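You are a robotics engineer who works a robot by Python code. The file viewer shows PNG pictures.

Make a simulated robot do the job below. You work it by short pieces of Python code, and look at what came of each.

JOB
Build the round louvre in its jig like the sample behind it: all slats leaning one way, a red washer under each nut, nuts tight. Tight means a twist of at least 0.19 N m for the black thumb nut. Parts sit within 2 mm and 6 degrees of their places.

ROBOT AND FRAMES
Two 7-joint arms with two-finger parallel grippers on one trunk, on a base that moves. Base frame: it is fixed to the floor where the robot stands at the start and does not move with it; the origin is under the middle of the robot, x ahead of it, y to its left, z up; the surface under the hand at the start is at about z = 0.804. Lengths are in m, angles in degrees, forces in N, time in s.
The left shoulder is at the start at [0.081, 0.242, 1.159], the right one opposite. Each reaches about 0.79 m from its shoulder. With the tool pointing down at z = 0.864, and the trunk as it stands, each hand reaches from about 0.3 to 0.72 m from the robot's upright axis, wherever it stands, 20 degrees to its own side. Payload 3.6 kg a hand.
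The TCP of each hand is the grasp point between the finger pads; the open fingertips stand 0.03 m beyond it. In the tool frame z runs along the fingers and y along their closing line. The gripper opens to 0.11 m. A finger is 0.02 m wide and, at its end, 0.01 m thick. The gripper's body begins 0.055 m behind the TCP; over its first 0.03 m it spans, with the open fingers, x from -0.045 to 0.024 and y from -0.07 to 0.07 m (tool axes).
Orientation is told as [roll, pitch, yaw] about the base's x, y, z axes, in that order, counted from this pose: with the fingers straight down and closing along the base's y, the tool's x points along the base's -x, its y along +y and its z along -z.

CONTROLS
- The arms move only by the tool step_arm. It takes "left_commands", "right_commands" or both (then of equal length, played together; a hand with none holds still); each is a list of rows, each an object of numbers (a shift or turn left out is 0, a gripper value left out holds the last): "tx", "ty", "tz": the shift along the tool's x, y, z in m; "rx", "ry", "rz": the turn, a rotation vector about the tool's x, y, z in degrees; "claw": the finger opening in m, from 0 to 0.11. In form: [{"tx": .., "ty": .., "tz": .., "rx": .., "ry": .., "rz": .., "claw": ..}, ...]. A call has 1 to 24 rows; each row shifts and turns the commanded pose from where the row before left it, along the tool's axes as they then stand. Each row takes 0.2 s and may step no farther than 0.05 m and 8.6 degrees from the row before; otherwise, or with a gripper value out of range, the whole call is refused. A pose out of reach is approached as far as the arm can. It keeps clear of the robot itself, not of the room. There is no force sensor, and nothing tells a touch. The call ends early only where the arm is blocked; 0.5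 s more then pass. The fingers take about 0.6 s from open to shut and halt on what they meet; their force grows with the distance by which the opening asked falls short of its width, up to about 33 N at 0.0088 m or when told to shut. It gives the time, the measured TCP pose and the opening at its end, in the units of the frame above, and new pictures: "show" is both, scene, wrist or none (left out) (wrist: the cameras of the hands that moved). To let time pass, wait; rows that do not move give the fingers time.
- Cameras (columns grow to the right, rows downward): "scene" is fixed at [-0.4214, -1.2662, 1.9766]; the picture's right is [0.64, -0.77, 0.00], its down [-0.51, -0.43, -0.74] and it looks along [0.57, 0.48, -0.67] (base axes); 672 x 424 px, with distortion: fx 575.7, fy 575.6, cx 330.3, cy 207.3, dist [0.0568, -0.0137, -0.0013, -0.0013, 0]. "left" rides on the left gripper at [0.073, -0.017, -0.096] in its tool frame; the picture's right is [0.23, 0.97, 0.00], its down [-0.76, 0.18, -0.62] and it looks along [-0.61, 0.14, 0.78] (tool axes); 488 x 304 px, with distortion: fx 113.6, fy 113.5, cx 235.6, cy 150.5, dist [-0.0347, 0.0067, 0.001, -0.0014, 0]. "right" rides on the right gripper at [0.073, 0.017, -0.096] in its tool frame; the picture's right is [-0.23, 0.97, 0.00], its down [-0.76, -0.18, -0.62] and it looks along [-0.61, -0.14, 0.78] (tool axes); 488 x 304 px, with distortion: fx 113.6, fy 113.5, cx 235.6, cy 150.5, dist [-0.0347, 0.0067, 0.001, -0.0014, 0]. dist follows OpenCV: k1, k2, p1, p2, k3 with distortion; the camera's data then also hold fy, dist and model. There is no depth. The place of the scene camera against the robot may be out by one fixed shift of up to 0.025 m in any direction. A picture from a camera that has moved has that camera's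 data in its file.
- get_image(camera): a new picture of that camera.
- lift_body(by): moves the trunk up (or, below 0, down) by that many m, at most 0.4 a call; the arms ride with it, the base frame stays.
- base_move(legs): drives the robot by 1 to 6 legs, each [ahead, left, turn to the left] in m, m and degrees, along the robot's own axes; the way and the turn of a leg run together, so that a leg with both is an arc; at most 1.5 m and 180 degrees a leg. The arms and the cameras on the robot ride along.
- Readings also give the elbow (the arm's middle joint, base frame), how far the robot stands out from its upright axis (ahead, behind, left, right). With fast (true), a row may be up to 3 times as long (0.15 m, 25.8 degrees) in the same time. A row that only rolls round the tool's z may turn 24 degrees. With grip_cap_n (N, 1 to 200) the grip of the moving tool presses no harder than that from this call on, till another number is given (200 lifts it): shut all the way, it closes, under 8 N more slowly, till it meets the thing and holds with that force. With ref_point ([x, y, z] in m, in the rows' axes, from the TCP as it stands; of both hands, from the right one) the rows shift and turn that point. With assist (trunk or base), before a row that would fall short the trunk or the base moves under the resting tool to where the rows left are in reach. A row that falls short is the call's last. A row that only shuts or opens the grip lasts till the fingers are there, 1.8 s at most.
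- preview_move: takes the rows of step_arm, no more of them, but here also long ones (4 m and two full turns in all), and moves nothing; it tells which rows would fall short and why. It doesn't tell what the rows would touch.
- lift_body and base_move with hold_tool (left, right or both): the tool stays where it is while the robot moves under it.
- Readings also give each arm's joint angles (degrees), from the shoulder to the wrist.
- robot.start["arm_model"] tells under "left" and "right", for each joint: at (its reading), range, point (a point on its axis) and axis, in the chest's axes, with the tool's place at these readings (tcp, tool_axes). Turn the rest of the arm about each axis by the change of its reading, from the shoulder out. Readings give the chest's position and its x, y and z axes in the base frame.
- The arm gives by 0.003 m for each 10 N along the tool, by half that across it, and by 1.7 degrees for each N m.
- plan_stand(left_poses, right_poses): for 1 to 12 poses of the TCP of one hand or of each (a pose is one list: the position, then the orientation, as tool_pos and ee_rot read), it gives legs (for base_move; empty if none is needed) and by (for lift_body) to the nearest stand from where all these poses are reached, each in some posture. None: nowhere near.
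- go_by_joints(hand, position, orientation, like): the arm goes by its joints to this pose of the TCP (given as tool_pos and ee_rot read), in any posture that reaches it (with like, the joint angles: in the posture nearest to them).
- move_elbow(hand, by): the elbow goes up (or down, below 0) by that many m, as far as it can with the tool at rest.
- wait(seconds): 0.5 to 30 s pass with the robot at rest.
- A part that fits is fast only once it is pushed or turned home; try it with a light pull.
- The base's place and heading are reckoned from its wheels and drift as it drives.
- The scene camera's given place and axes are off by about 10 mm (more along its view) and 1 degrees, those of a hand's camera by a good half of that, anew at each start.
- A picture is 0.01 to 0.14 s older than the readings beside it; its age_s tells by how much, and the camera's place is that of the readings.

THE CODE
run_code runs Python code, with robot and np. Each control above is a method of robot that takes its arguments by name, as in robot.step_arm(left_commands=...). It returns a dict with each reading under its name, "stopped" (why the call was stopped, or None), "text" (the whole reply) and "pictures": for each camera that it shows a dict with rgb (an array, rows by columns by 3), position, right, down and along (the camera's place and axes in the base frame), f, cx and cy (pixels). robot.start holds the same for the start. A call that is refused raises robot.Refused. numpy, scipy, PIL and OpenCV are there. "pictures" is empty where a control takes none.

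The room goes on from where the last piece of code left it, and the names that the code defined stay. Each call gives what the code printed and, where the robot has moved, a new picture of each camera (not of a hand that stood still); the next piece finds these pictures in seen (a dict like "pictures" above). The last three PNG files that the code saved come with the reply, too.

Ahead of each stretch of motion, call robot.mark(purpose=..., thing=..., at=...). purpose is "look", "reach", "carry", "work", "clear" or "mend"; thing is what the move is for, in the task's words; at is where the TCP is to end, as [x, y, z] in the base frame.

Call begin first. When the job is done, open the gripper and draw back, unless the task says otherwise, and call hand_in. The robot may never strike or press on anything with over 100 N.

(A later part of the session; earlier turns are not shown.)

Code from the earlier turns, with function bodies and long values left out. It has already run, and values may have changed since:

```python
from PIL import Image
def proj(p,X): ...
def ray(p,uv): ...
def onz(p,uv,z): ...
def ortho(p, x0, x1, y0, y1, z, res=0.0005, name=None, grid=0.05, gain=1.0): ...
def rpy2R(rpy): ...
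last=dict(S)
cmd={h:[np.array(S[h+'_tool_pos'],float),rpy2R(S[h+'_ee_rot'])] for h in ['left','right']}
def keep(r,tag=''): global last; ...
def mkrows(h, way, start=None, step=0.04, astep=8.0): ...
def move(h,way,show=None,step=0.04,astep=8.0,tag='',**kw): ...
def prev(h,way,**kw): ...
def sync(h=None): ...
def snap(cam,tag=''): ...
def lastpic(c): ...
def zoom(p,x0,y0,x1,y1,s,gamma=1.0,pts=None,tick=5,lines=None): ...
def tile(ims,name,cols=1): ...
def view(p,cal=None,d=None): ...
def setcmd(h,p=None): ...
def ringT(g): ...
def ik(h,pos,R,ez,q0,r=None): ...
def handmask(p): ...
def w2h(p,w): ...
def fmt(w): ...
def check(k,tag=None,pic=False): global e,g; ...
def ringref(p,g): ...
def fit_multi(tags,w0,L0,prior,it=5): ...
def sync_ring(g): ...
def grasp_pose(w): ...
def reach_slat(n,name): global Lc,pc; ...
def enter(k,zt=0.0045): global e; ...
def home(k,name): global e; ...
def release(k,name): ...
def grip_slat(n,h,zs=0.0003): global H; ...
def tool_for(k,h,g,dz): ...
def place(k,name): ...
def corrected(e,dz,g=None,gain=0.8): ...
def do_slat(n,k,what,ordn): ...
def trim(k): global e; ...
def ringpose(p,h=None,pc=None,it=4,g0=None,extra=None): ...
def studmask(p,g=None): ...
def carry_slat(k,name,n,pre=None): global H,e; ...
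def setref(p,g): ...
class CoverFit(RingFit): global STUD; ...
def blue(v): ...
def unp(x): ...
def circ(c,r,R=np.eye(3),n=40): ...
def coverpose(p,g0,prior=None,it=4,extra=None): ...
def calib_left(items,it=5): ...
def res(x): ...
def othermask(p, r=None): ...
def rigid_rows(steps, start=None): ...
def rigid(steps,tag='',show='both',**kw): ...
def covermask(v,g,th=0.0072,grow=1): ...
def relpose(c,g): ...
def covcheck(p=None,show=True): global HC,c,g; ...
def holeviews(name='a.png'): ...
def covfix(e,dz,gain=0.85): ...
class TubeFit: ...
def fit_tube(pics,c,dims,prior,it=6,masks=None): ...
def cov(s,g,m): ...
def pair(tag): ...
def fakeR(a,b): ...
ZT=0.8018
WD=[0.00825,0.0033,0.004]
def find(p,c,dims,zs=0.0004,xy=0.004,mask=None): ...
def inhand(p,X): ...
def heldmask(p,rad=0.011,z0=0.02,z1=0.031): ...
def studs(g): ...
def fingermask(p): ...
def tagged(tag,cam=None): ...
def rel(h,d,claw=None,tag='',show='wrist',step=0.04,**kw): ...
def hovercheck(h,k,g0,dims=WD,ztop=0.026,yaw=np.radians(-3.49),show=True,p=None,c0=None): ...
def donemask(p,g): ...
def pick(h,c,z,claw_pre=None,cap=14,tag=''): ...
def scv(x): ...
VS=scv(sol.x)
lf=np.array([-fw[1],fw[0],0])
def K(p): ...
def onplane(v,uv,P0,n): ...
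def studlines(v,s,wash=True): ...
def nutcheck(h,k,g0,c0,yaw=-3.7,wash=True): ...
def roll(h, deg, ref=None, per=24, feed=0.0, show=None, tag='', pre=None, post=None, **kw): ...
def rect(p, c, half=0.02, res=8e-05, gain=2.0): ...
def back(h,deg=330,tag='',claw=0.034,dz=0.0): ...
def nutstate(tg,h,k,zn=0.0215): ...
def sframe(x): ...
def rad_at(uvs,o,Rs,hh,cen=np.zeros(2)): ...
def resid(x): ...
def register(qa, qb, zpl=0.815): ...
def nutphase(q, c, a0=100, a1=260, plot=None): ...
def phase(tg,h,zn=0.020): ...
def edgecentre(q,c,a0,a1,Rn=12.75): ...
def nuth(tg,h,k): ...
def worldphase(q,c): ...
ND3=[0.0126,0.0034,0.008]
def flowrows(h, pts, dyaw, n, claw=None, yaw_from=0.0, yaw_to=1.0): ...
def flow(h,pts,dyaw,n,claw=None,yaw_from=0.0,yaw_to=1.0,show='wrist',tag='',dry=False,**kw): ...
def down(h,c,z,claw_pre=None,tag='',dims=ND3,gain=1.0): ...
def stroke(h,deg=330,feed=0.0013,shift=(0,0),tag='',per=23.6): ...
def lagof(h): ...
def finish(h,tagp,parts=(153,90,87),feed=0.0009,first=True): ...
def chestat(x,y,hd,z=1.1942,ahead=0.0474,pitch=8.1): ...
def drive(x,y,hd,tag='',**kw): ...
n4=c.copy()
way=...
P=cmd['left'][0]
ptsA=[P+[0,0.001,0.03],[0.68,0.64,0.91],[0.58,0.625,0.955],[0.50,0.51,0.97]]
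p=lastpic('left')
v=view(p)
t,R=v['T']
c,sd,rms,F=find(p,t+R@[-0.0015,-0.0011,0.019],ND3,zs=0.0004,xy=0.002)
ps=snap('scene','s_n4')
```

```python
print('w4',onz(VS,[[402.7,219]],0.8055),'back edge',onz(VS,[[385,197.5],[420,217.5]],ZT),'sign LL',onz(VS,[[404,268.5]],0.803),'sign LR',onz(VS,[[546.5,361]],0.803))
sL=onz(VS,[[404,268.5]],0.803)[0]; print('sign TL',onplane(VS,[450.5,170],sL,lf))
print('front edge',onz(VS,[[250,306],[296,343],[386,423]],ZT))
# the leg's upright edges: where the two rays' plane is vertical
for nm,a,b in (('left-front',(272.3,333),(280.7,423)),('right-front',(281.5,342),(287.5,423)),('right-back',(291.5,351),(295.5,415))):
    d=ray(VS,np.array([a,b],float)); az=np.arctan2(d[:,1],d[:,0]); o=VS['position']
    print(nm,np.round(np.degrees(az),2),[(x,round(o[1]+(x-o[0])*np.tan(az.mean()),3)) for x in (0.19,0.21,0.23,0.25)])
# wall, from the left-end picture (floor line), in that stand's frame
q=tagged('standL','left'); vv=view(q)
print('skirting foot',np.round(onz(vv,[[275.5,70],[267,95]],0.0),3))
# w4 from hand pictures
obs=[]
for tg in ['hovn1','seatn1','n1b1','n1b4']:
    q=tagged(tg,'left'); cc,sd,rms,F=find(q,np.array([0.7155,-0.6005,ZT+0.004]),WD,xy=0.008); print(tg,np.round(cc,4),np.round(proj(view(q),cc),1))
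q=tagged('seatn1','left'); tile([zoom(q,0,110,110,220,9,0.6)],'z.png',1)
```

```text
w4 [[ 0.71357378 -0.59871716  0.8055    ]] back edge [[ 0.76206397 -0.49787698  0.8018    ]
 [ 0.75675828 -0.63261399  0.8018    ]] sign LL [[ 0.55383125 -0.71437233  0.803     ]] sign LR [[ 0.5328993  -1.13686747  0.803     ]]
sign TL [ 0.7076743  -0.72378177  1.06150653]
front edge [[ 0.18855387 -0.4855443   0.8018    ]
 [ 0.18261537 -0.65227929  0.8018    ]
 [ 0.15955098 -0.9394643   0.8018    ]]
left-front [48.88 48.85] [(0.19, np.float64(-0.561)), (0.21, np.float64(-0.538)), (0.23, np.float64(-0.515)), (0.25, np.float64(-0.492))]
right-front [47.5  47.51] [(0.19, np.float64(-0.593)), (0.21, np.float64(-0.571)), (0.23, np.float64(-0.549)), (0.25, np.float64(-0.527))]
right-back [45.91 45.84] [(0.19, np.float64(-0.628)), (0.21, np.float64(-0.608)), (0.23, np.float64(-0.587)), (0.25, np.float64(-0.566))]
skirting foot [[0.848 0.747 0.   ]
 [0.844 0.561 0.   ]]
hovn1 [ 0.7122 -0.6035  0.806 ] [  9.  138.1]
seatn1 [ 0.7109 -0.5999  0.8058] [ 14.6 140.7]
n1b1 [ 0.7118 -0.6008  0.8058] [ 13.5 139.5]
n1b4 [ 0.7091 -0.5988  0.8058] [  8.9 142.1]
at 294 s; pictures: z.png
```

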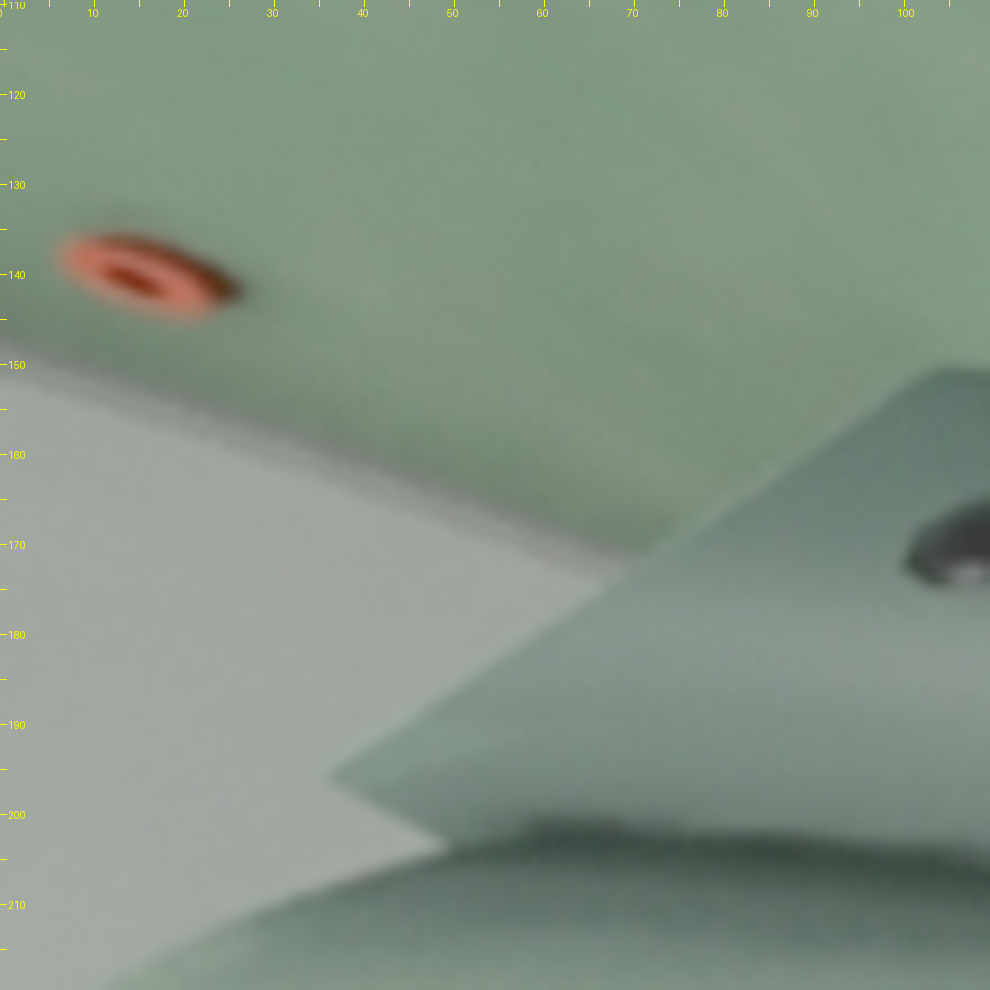

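```python
def arc(x,y,hd,tag=''):
    bx,by,bh=last['robot x, y, heading']; dth=np.radians(hd-bh); a=np.radians(bh)+dth/2; d=np.array([x-bx,y-by]); k=1 if abs(dth)<1e-6 else (dth/2)/np.sin(dth/2)
    legs=[[float(k*d@[np.cos(a),np.sin(a)]),float(k*d@[-np.sin(a),np.cos(a)]),float(hd-bh)]]
    print(legs); r=robot.base_move(legs=legs); keep(r,tag); print(r['stopped'],r['robot x, y, heading'],r['left_tool_pos'],r['left_ee_rot'],r['right_tool_pos'],r['right_ee_rot']); sync(); return r
rr_=chestat(-0.025,-0.295,28)
for ez in (1.08,1.12,1.16):
    qq,cost,el=ik('right',np.array([0.706,-0.60,0.832]),rpy2R([0,-10,-3.5]),ez,np.array([72,60,-69,60,110,-90,90.]),rr_); print(np.round(qq),round(cost,2),np.round(el,3))
print(rpy2R([0,-10,-3.5])[:,2])
```

```text
[ 53.  59. -46.  51.  92. -83.  42.] 0.0 [ 0.393 -0.637  1.08 ]
[ 71.  63. -83.  51. 107. -70.  40.] 0.0 [ 0.405 -0.64   1.12 ]
[  93.   60. -126.   51.  127.  -57.   33.] 0.0 [ 0.422 -0.625  1.16 ]
[ 0.17332429 -0.01060097 -0.98480775]
at 294 s; pictures: none, as the robot has not moved
```

```python
robot.mark(purpose='reach',thing='third red washer, by the wall right of the sample',at=[0.709,-0.600,0.832])
arc(-0.025,-0.295,28,tag='standC1')
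p=snap('right','standC1'); v=view(p); Image.fromarray(p['rgb']).resize((1464,912),Image.BICUBIC).save('a.png')
print({k:last[k] for k in ('chest position','right_joint angles','right_elbow','left_opening')})
```

```text
[[-0.06620176026592989, -0.7241247062402484, 55.9]]
None [-0.0284, -0.267, 28.0] [0.1466, 0.1731, 0.9701] [-0.2, 0.1, 17.5] [0.4298, -0.3498, 0.9634] [0.1, -0.1, 27.7]
{'chest position': [0.0164, -0.2438, 1.1967], 'right_joint angles': [71.9, 68.6, -69.0, 131.0, 118.3, -114.3, 98.3], 'right_elbow': [0.3921, -0.6358, 1.1428], 'left_opening': 0.0247}
at 299 s; pictures: scene, right, left, a.png
```

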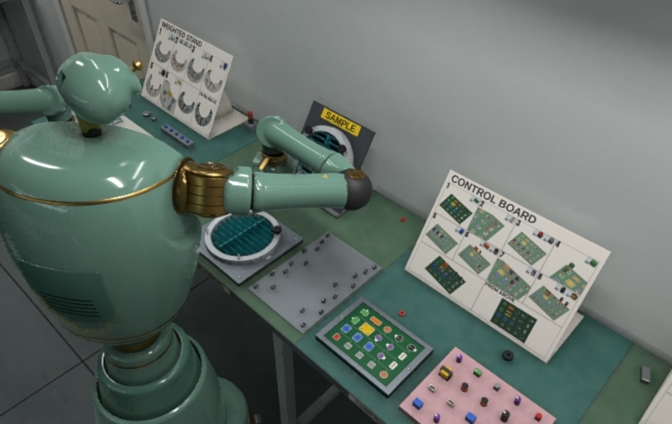

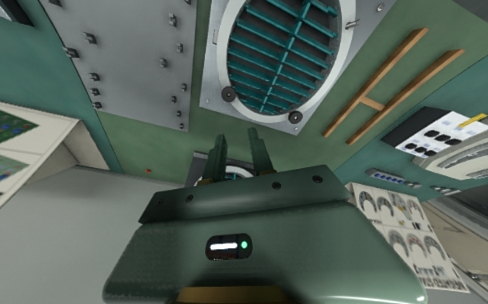

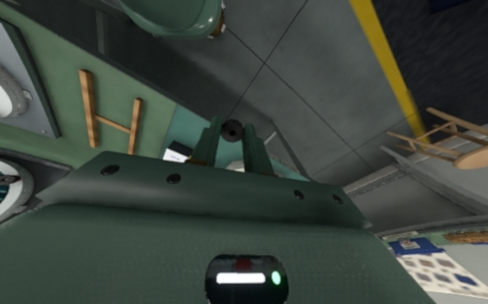

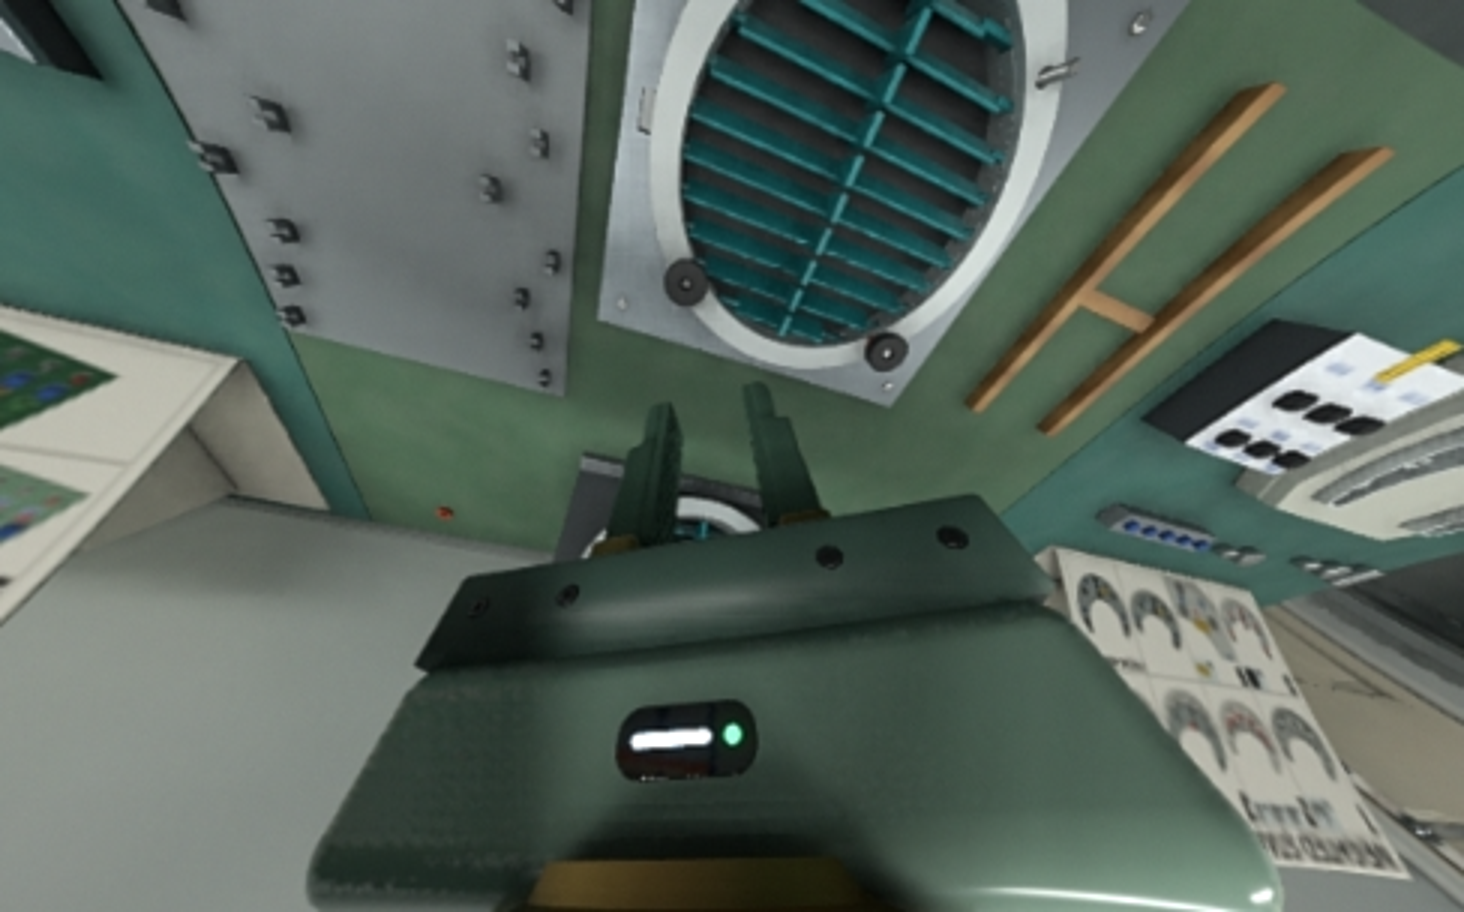

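```python
p=lastpic('right'); v=view(p)
a=onz(v,[[228.5,94.3],[295.3,117.3]],0.8518); print('nuts',np.round(a,4))
d=a[1]-a[0]; yw=np.arctan2(d[1],d[0])-np.pi/2; cen=a.mean(0)-0.0693*np.array([np.cos(yw),np.sin(yw),0]); print(cen,np.degrees(yw))
g1=np.r_[cen[:2],0.8333,yw,0,0]
for i in range(2):
    gg,sd,rms,f=coverpose(p,g1,prior=[.003,.003,.002,.002,.001,.001],extra=studmask(p,np.r_[g1[:2],g1[2]-0.007,g1[3:]])|donemask(p,g1)); g1[:3]=gg[:3]
print(fmt(gg),rms); GC1=gg.copy()
c0=onz(v,[[148.3,170.7]],0.8058)[0]; c,sd,rms,F=find(p,c0,WD,xy=0.006); print('w4',np.round(c,4),rms); w4=c.copy()
print('back edge',np.round(onz(v,[[123,173.5],[180,185.5]],ZT),4),'sign corner',np.round(onz(v,[[81,119.5],[110,170]],0.803),4),'sample corner',np.round(onz(v,[[194,152]],ZT),4))
```

```text
nuts [[ 0.4008 -0.3706  0.8518]
 [ 0.4094 -0.235   0.8518]]
[ 0.33594675 -0.298377    0.8518    ] -3.653896811205866
[ 336.78 -297.05  831.28][-3.65  0.01 -0.03] 3.7353864020437606
w4 [ 0.7109 -0.5901  0.8058] 2.1064288447786343
back edge [[ 0.7514 -0.6829  0.8018]
 [ 0.7783 -0.488   0.8018]] sign corner [[ 0.5485 -0.7086  0.803 ]
 [ 0.7397 -0.7193  0.803 ]] sample corner [[ 0.5911 -0.4374  0.8018]]
at 299 s; pictures: none, as the robot has not moved
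```

```python
RT=[0,-10,-3.6]
way=[([0.50,-0.50,0.955],[0,-4,12],0.032),([0.62,-0.58,0.92],[0,-9,-2],None),([0.685,-0.59,0.885],RT,None),([0.704,-0.5905,0.866],RT,None,0.03)]
rows,end=mkrows('right',way+[([0.709,-0.591,0.833],None,None)],step=0.3,astep=30); pv=robot.preview_move(right_commands=rows)['text']; print(pv)
if pv.startswith('every'):
    move('right',way,show='wrist',tag='hovw4',step=0.045)
    p=lastpic('right'); v=view(p)
    c,sd,rms,F=find(p,w4,WD,xy=0.006); print(np.round(c,4),np.round(sd*1000,2),rms,np.round(inhand(p,c)*1000,1)); print(last['right_joint angles'],last['right_elbow'])
    tile([zoom(p,196,96,276,176,9,0.6,lines=[proj(v,circ(c,0.00825))])],'z.png',1)
```

```text
every row is in reach
t 301.7 right pos [0.7033, -0.5916, 0.8678] rot [-0.1, -10.0, -3.6] open 0.0317 err mm [-0.7 -1.1  1.8] stopped None
[ 0.7107 -0.5921  0.8056] [0.28 0.11 0.39] 3.1388332156116205 [ 3.3  0.  62.3]
[65.9, 66.4, -67.6, 54.8, 103.2, -79.9, 41.8] [0.3917, -0.6296, 1.1196]
at 302 s; pictures: scene, right, z.png
```

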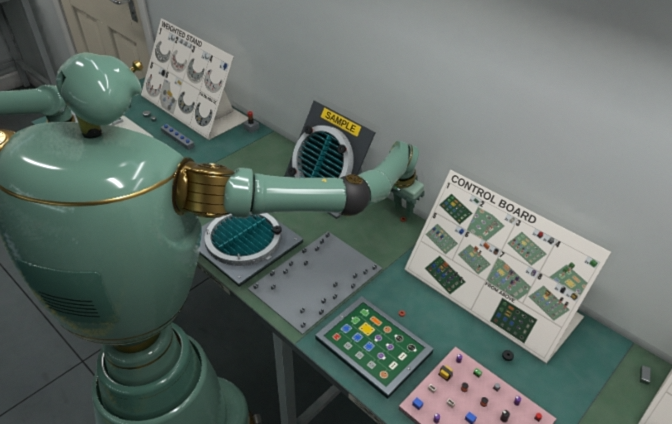

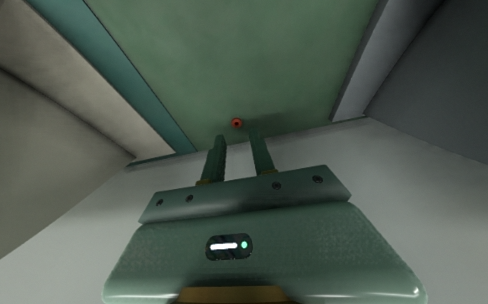

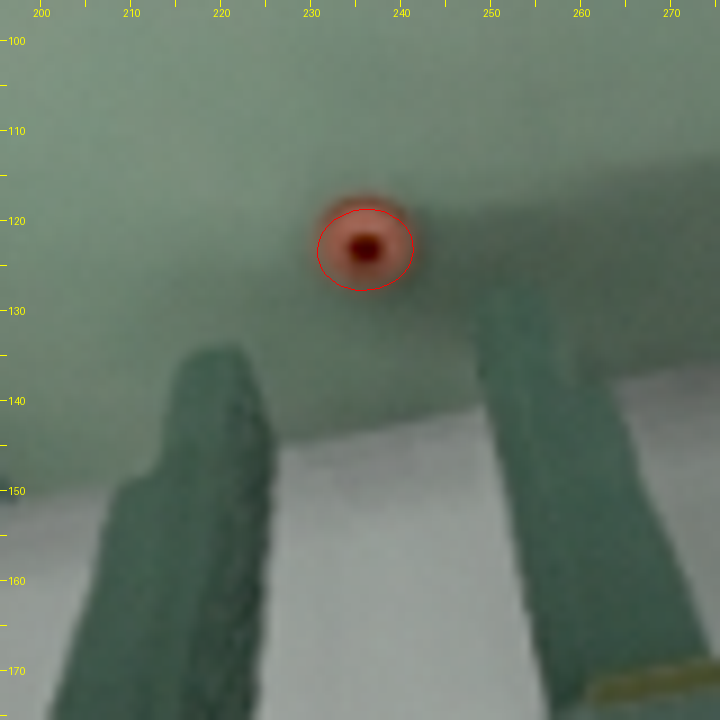

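```python
P,R=cmd['right']; d=R@np.array([0.0007,0.0005,0.0348])
move('right',[(P+d*0.65,None,0.03),(P+d,None,None)],show='wrist',tag='downw4')
p=lastpic('right'); v=view(p)
c,sd,rms,F=find(p,c,WD,xy=0.003); print(np.round(c,4),np.round(sd*1000,2),rms,np.round(inhand(p,c)*1000,1),v['T'][0])
t,R=v['T']; o=p['open']/2; L=[proj(v,circ(c,0.00825))]
for sy in (-1,1): L.append(proj(v,t+np.array([[0.01,sy*o,0.0],[0.009,sy*o,0.03],[-0.009,sy*o,0.03],[-0.01,sy*o,0.0]])@R.T))
tile([zoom(p,206,106,266,166,12,0.6,lines=L),zoom(p,206,106,266,166,12,0.6)],'z.png',2)
```

```text
t 302.7 right pos [0.709, -0.5901, 0.832] rot [-0.1, -9.9, -3.6] open 0.0297 err mm [-0.4  0.2  0.4] stopped None
[ 0.7109 -0.5919  0.8055] [0.38 0.18 0.39] 3.6983971951569172 [ 2.8 -1.5 26.7] [ 0.70914348 -0.59017107  0.83222675]
at 303 s; pictures: scene, right, z.png
```

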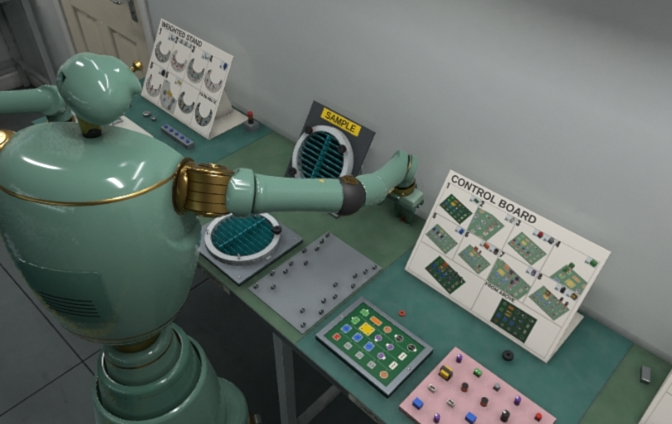

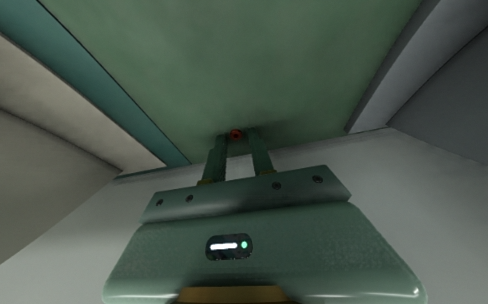

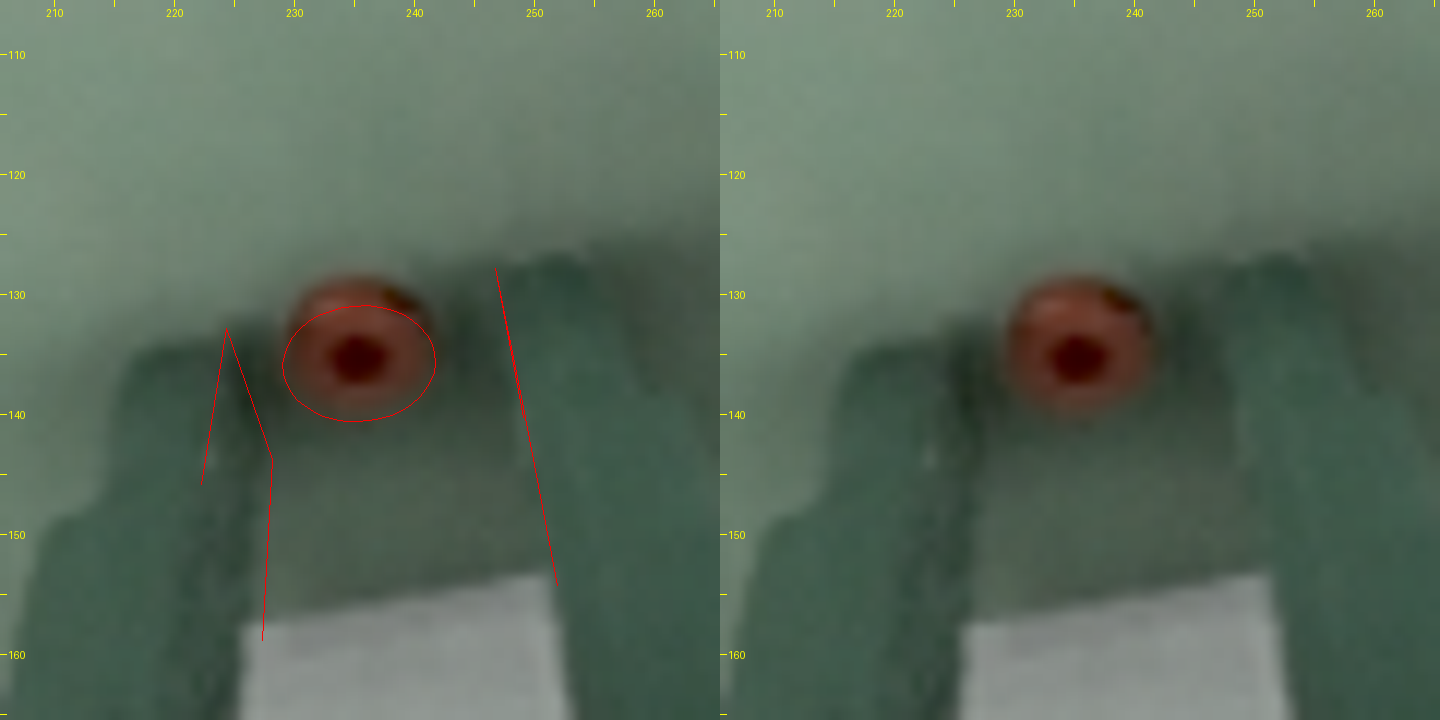

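```python
move('right',[(None,None,0.0)],show='wrist',tag='gripw4',grip_cap_n=14)
robot.mark(purpose='carry',thing='third red washer to the near-left stud',at=[0.270,-0.225,0.864])
P=cmd['right'][0]
way=[(P+[-0.004,0,0.025],None,None),([0.66,-0.585,0.895],None,None),([0.56,-0.54,0.925],[0,-10,8],None),([0.45,-0.40,0.935],[0,-10,27],None),([0.378,-0.155,0.925],[0,-10,42],None)]
rows,end=mkrows('right',way,step=0.3,astep=30); pv=robot.preview_move(right_commands=rows)['text']; print(pv)
if pv.startswith('every') and last['right_opening']>0.012:
    move('right',way,show='wrist',tag='liftw4',step=0.045)
    p=lastpic('right'); v=view(p); t,R=v['T']
    c,sd,rms,F=find(p,t+R@[0.0028,-0.0005,0.0267],WD,xy=0.002); print(np.round(sd*1000,2),rms,np.round(inhand(p,c)*1000,1)); print(last['right_joint angles'],last['right_elbow'])
    q=tagged('gripw4','right')
    tile([zoom(q,206,106,266,166,12,0.6),zoom(p,206,106,266,166,12,0.6,lines=[proj(v,circ(c,0.00825)),proj(v,circ(c,0.0033))])],'z.png',2)
```

```text
t 304.5 right pos [0.7094, -0.5901, 0.8334] rot [0.0, -10.1, -3.6] open 0.0142 err mm [0.  0.2 1.8] stopped None
every row is in reach
t 308.3 right pos [0.3773, -0.1557, 0.9243] rot [0.1, -10.2, 41.9] open 0.0142 err mm [-0.7 -0.7 -0.7] stopped None
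[0.35 0.33 0.39] 3.4076617570088295 [ 2.9 -0.8 26.7]
[72.9, 31.5, -79.3, 119.8, 99.0, -115.7, 108.2] [0.4373, -0.4529, 1.0812]
at 308 s; pictures: scene, right, z.png
```

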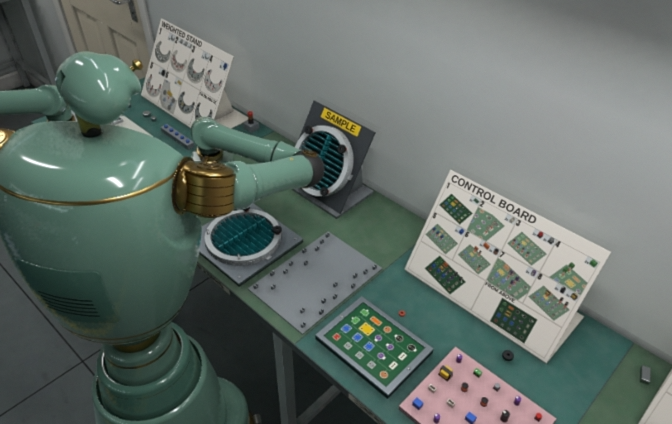

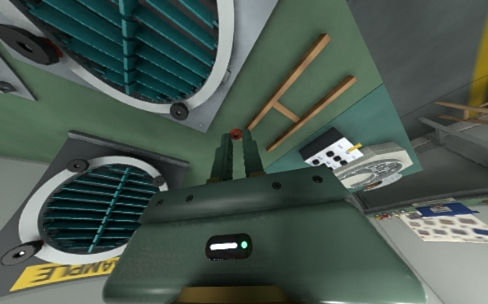

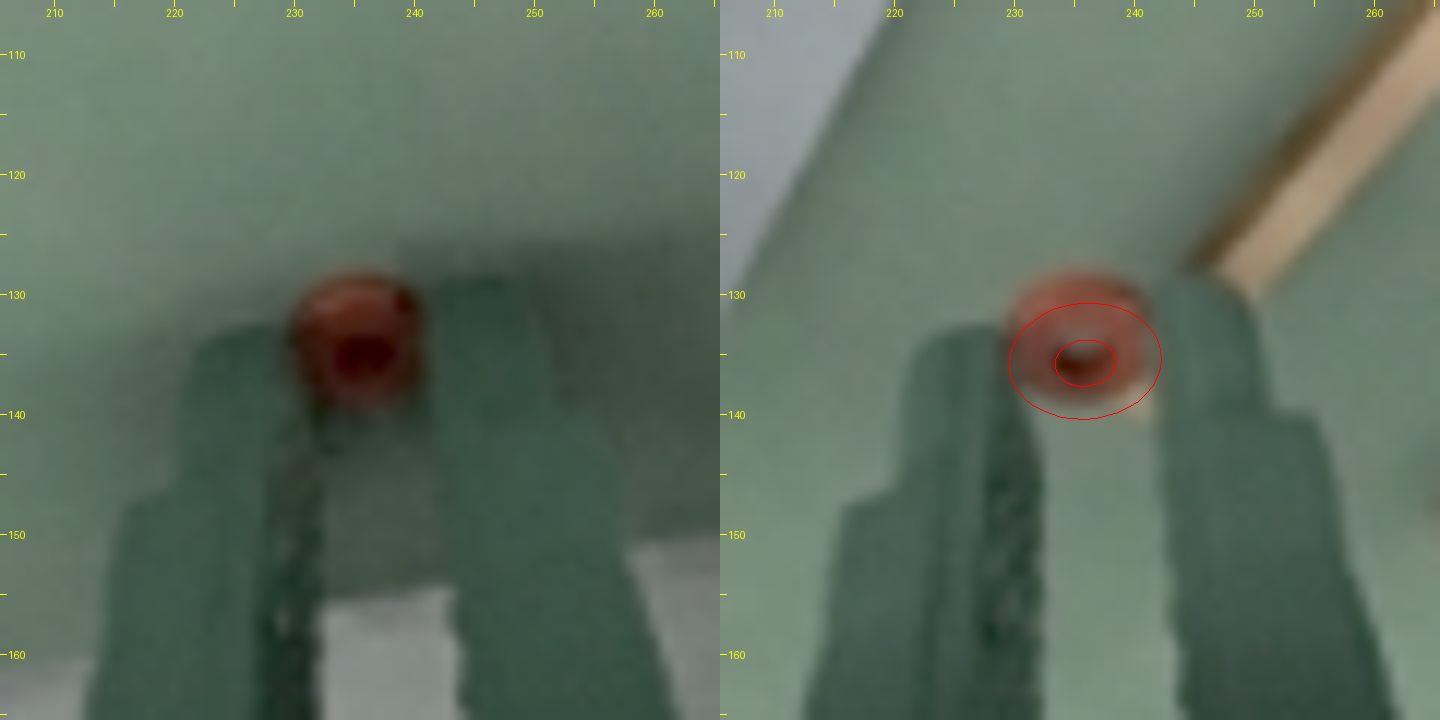

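```python
drive(-0.135,-0.345,28,tag='standC2')
p=snap('right','standC2'); v=view(p)
g1=GC1.copy()
for i in range(3):
    gg,sd,rms,f=coverpose(p,g1,prior=[.005,.005,.002,.002,.001,.001],extra=heldmask(p)|studmask(p,np.r_[g1[:2],g1[2]-0.007,g1[3:]])|donemask(p,g1)); g1[:3]=gg[:3]
print(fmt(gg),rms); Sx=studs(gg); print(np.round(Sx,4)); GC2=gg.copy()
Ls=sum([studlines(v,s,False) for s in Sx[2:]],[])+[proj(v,circ(s+[0,0,0.0187],0.0128)) for s in Sx[:2]]+[proj(v,circ(gg[:3],r_,ringT(gg)[1],200)) for r_ in (0.09,0.106)]
tile([zoom(p,40,60,280,200,7,0.7,lines=Ls,tick=10)],'z.png',1)
```

```text
[[-0.13074659484933238, -0.019047780324870707, 0.0]]
None [-0.1331, -0.3437, 28.4] [0.0406, 0.098, 0.9708] [-0.1, 0.0, 17.6] [0.2739, -0.2298, 0.9236] [-0.2, -10.1, 42.2]
[ 339.33 -295.68  832.3 ][-3.65 -0.15 -0.  ] 4.074269033552939
[[ 0.4129 -0.2309  0.8325]
 [ 0.4041 -0.3693  0.8325]
 [ 0.2746 -0.2221  0.8321]
 [ 0.2658 -0.3604  0.8321]]
at 310 s; pictures: scene, right, left, z.png
```

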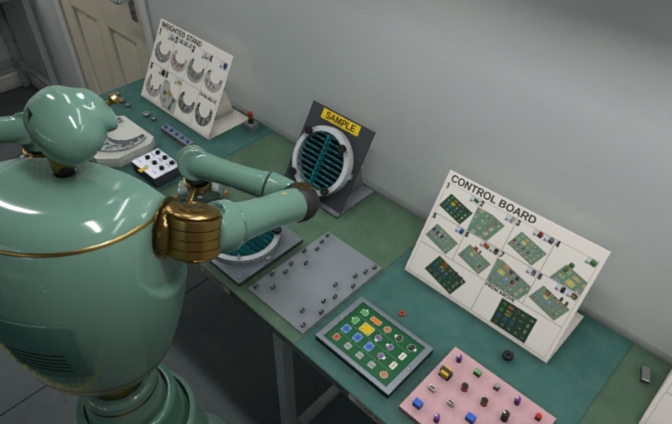

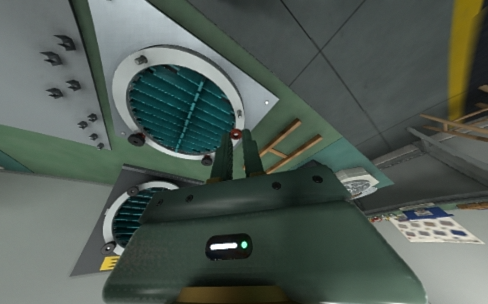

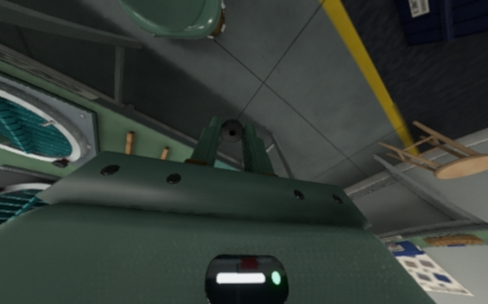

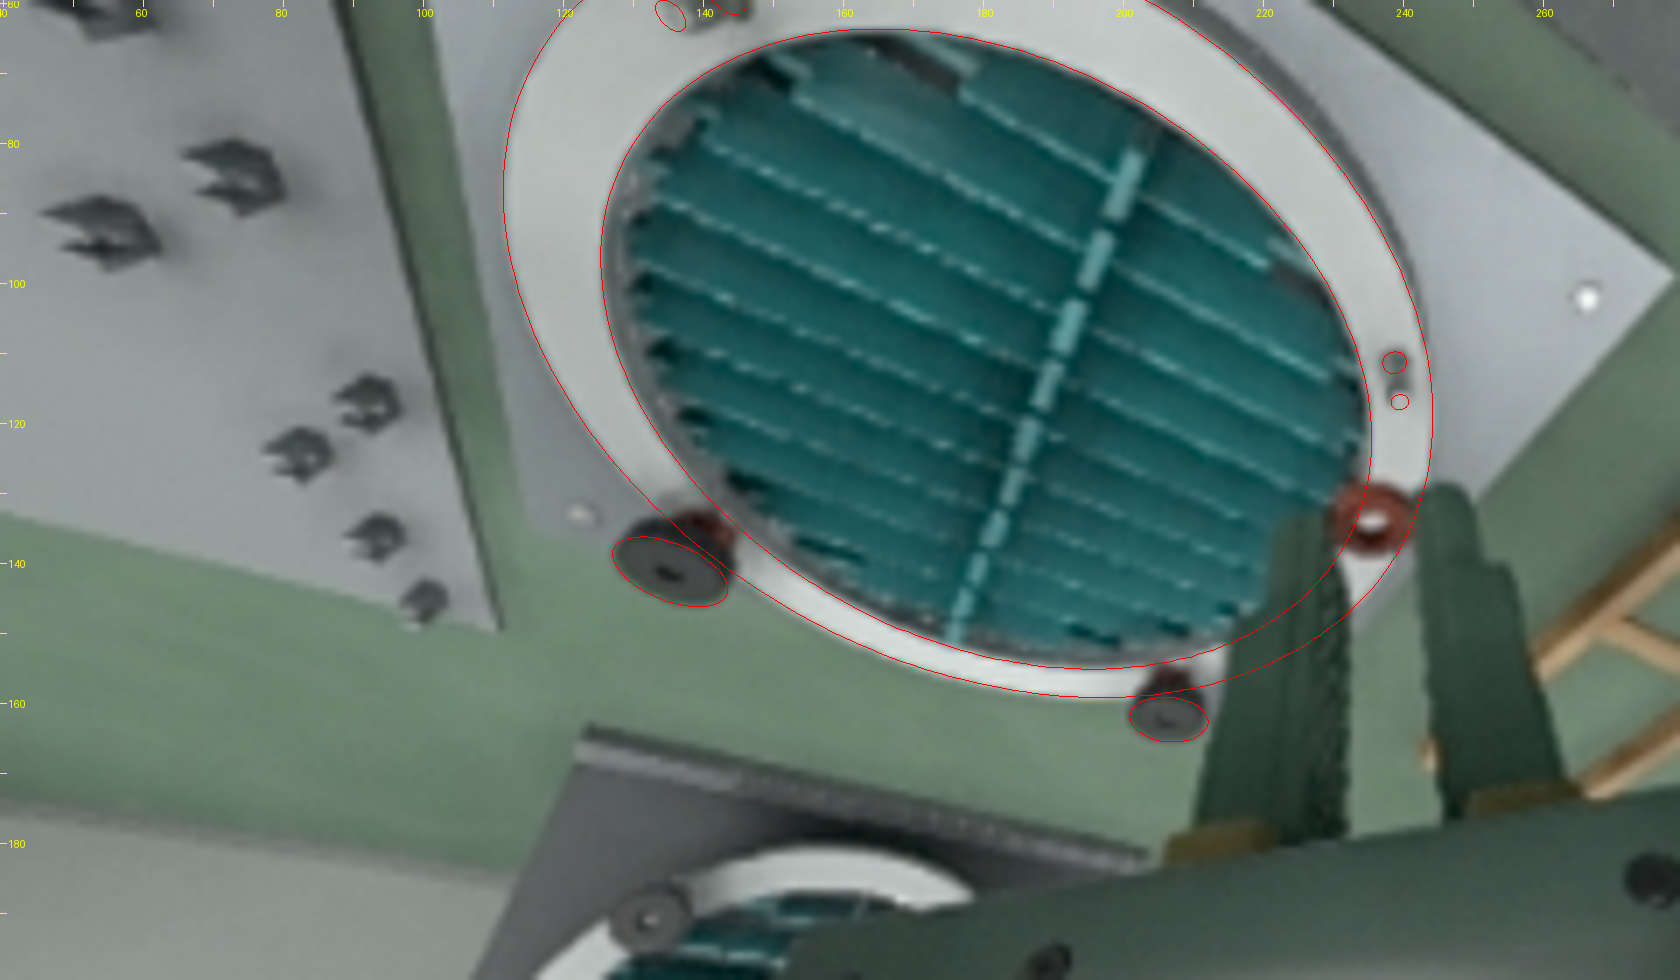

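```python
t,R=v['T']; WH=np.array([0.0029,-0.0007,0.0267]); cw=t+R@WH
tgt=Sx[2]+[0,0,0.0248]; d=tgt-cw; print(d)
Rn=rpy2R([0,-10,42.2]); P=t+d+(R-Rn)@WH
setcmd('right',p)
move('right',[(P+[0,0,0.012],Rn,None),(P,None,None)],show='wrist',tag='hovw4s')
def hovercheck2(h,k,g0,c0,dims=WD):
    p=lastpic(h); v=view(p); t,R=v['T']; g1=g0.copy(); g1[4:]=0
    hm=heldmask(p,rad=dims[0]+0.003,z0=c0[2]-0.002,z1=c0[2]+dims[2]+0.002)
    for i in range(2):
        g,sd,rms,f=coverpose(p,g1,prior=[.003,.003,.002,.001,.001,.001],extra=hm|studmask(p,np.r_[g1[:2],g1[2]-0.007,g1[3:]])|donemask(p,g1)); g1[:3]=g[:3]
    Sx=studs(g); c,sdc,rmsc,F=find(p,t+R@c0,dims,zs=0.0003,xy=0.0015,mask=handmask(p))
    print('cover',fmt(g),'rms %.1f'%rms,'stud',np.round(Sx[k],4)); print('part',np.round(c,4),'in hand',np.round(inhand(p,c)*1000,2),'rms %.1f'%rmsc)
    print('stud - part mm',np.round((Sx[k]-c)[:2]*1000,2),'top over cover mm %.1f'%((c[2]-Sx[k][2])*1000))
    Ls=studlines(v,Sx[k],dims is not WD)+[proj(v,circ(c,dims[0])),proj(v,circ(c,dims[1])),proj(v,circ(g[:3],0.09,ringT(g)[1],200)),proj(v,circ(g[:3],0.106,ringT(g)[1],200))]
    u0,v0=np.round(proj(v,c)).astype(int)
    tile([zoom(p,u0-20,v0-26,u0+20,v0+16,18,0.7,lines=Ls),zoom(p,u0-20,v0-26,u0+20,v0+16,18,0.7)],'z.png',2)
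    return g,Sx[k],c
g,s,c=hovercheck2('right',2,GC2,WH)
```

```text
[-0.00192935  0.00819406 -0.04040194]
t 311.2 right pos [0.2727, -0.22, 0.8828] rot [-0.1, -10.1, 42.2] open 0.0142 err mm [-0.1  2.8 -0.9] stopped None
cover [ 338.99 -294.54  832.57][-3.65 -0.19 -0.05] rms 4.2 stud [ 0.2743 -0.221   0.8323]
part [ 0.2756 -0.2189  0.8561] in hand [ 1.4  -0.47 26.94] rms 5.4
stud - part mm [-1.37 -2.09] top over cover mm 23.8
at 311 s; pictures: scene, right, z.png
```

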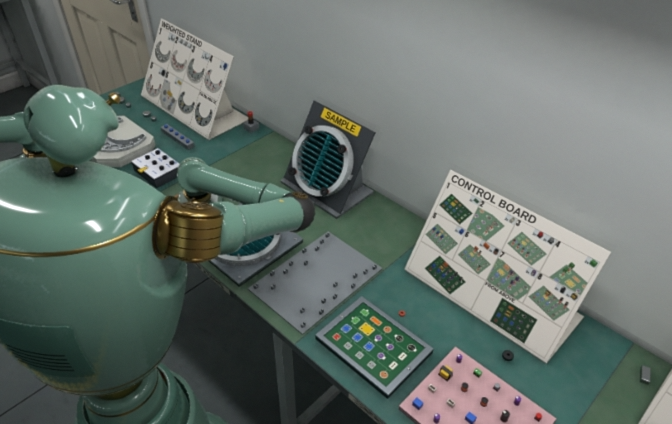

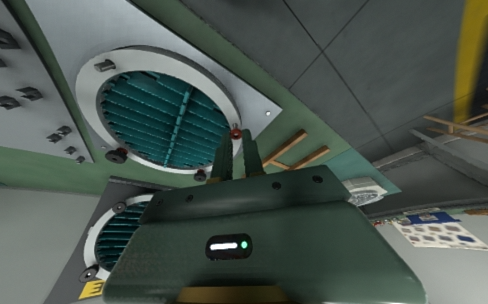

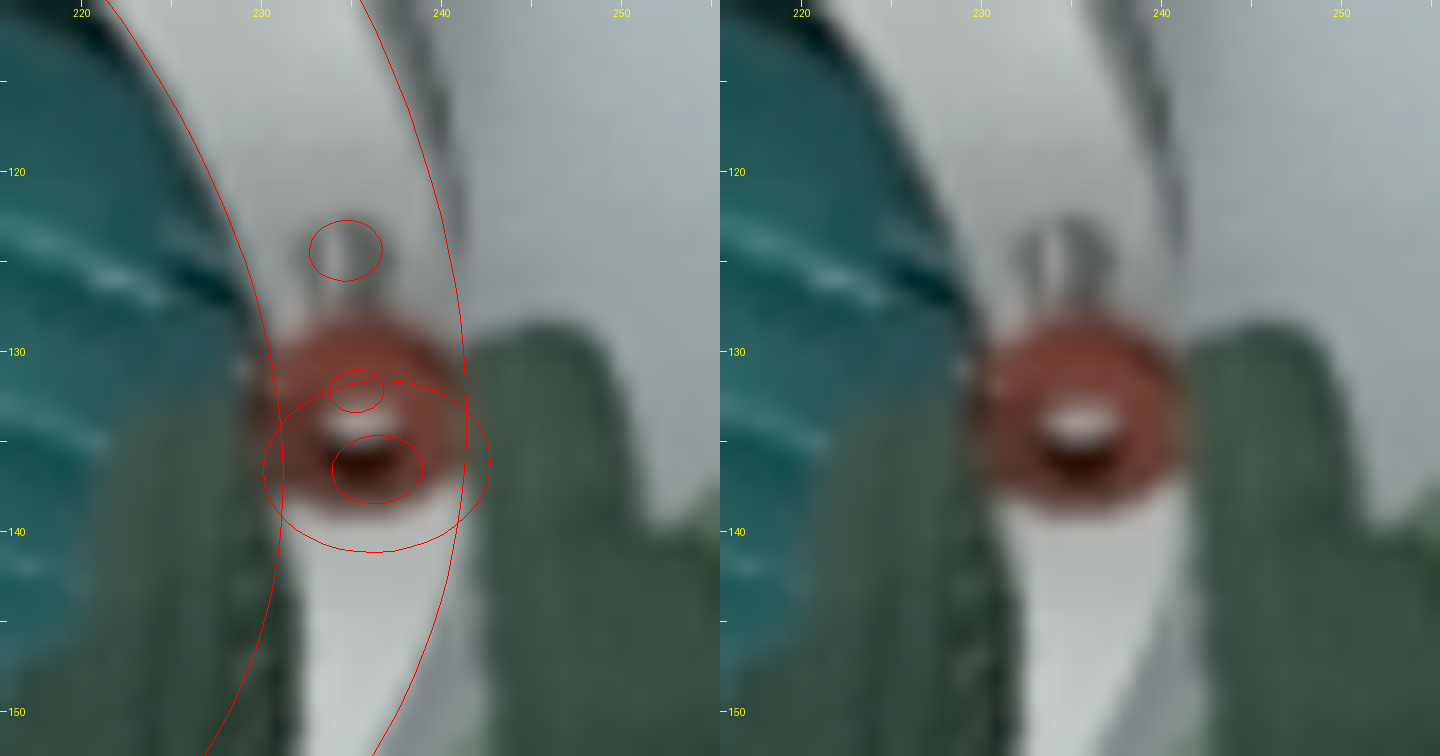

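```python
p=lastpic('right'); v=view(p); t,R=v['T']
zc=(t+R@WH)[2]
for uv in ([235.4,135.0],[235.4,134.6]):
    cw=onz(v,[uv],zc)[0]; print(np.round(inhand(p,cw)*1000,2),'stud - washer',np.round((s-cw)*1000,2))
cw=onz(v,[[235.4,134.9]],zc)[0]
Ls=[proj(v,circ(cw,0.008)),proj(v,circ(cw,0.0035)),proj(v,circ(cw-[0,0,0.004],0.0035)),proj(v,circ(cw-[0,0,0.004],0.008))]
tile([zoom(p,220,118,252,146,24,0.7,lines=Ls)],'z.png',1)
```

```text
[ 4.42 -1.17 26.43] stud - washer [  0.43   0.48 -23.77]
[ 5.06 -1.01 26.32] stud - washer [  1.02   0.81 -23.77]
at 311 s; pictures: z.png
```

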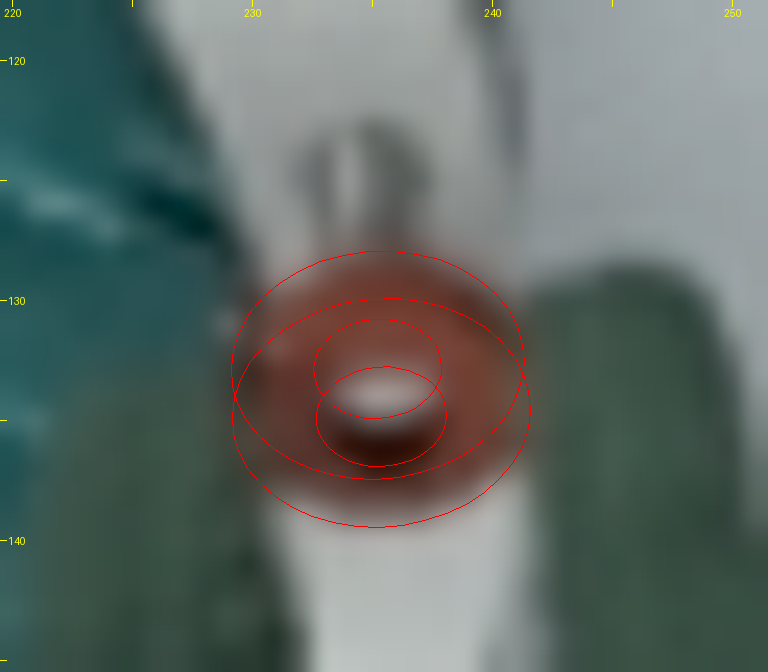

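```python
P=cmd['right'][0]
move('right',[(P+[0.0004,0.0004,-0.002],None,None),(P+[0.0004,0.0004,-0.011],None,None,0.003)],show='wrist',tag='onw4')
g,s,c=hovercheck2('right',2,g,np.array([0.0046,-0.0011,0.0264]))
```

```text
t 312.2 right pos [0.2736, -0.2205, 0.8734] rot [-0.1, -10.0, 42.2] open 0.0142 err mm [0.4 1.9 0.7] stopped None
cover [ 340.05 -294.34  831.96][-3.65 -0.23 -0.08] rms 4.2 stud [ 0.2753 -0.2208  0.8316]
part [ 0.2746 -0.2223  0.8461] in hand [ 4.86 -1.88 26.36] rms 4.4
stud - part mm [0.67 1.57] top over cover mm 14.5
at 312 s; pictures: scene, right, z.png
```

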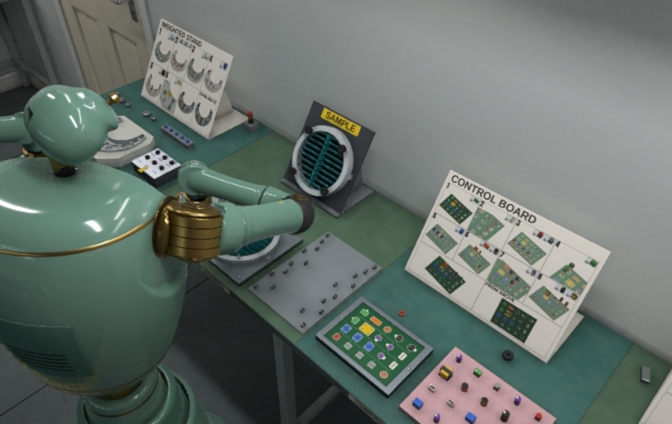

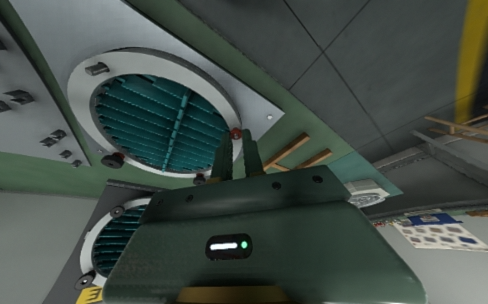

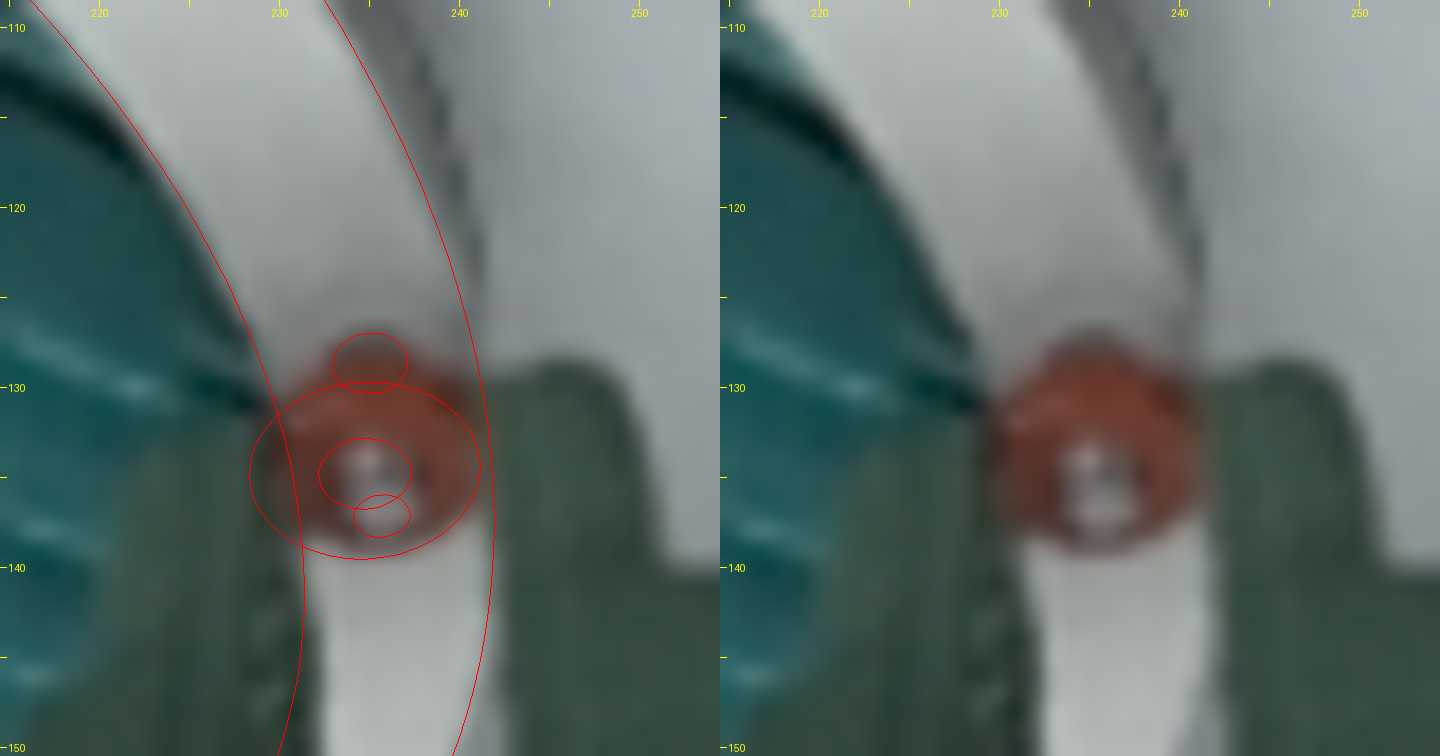

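```python
print('fixture edge',np.round(onz(VS,[[361,296],[432.5,348]],0.817),3))
P=cmd['right'][0]
move('right',[(P+[0.0002,0.0002,-0.0095],None,None,0.005)])
robot.mark(purpose='clear',thing='red washer on the near-left stud',at=[0.273,-0.221,0.895])
move('right',[(None,None,0.034)])
P=cmd['right'][0]
move('right',[(P+[0,0,0.03],None,None,0.03)],show='wrist',tag='afterw4')
robot.mark(purpose='reach',thing='fourth red washer',at=[0.4225,-0.790,0.8315])
way=[([0.30,-0.29,0.915],[0,-8,33],None),([0.38,-0.55,0.92],[0,-2,2],None),([0.418,-0.76,0.895],[0,0,-20],None),([0.4225,-0.790,0.866],[0,0,-22],None,0.03)]
rows,end=mkrows('right',way+[([0.4225,-0.790,0.832],None,None),([0.38,-0.6,0.91],[0,0,-30],None),([0.266,-0.36,0.865],[0,0,-35],None)],step=0.3,astep=30); pv=robot.preview_move(right_commands=rows)['text']; print(pv)
q=tagged('afterw4','right'); tile([zoom(q,206,96,266,156,12,0.6)],'z.png',1)
```

```text
fixture edge [[ 0.391 -0.69   0.817]
 [ 0.377 -0.917  0.817]]
t 312.9 right pos [0.2724, -0.222, 0.8661] rot [-0.2, -10.1, 42.2] open 0.0142 err mm [-1.   0.2  2.9] stopped None
t 313.5 right pos [0.2726, -0.2214, 0.8642] rot [-0.2, -10.0, 42.3] open 0.0342 err mm [-0.8  0.8  1. ] stopped None
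t 314.2 right pos [0.2745, -0.2213, 0.8935] rot [-0.1, -10.0, 42.2] open 0.0342 err mm [1.1 0.9 0.3] stopped None
every row is in reach
at 314 s; pictures: scene, right, z.png
```

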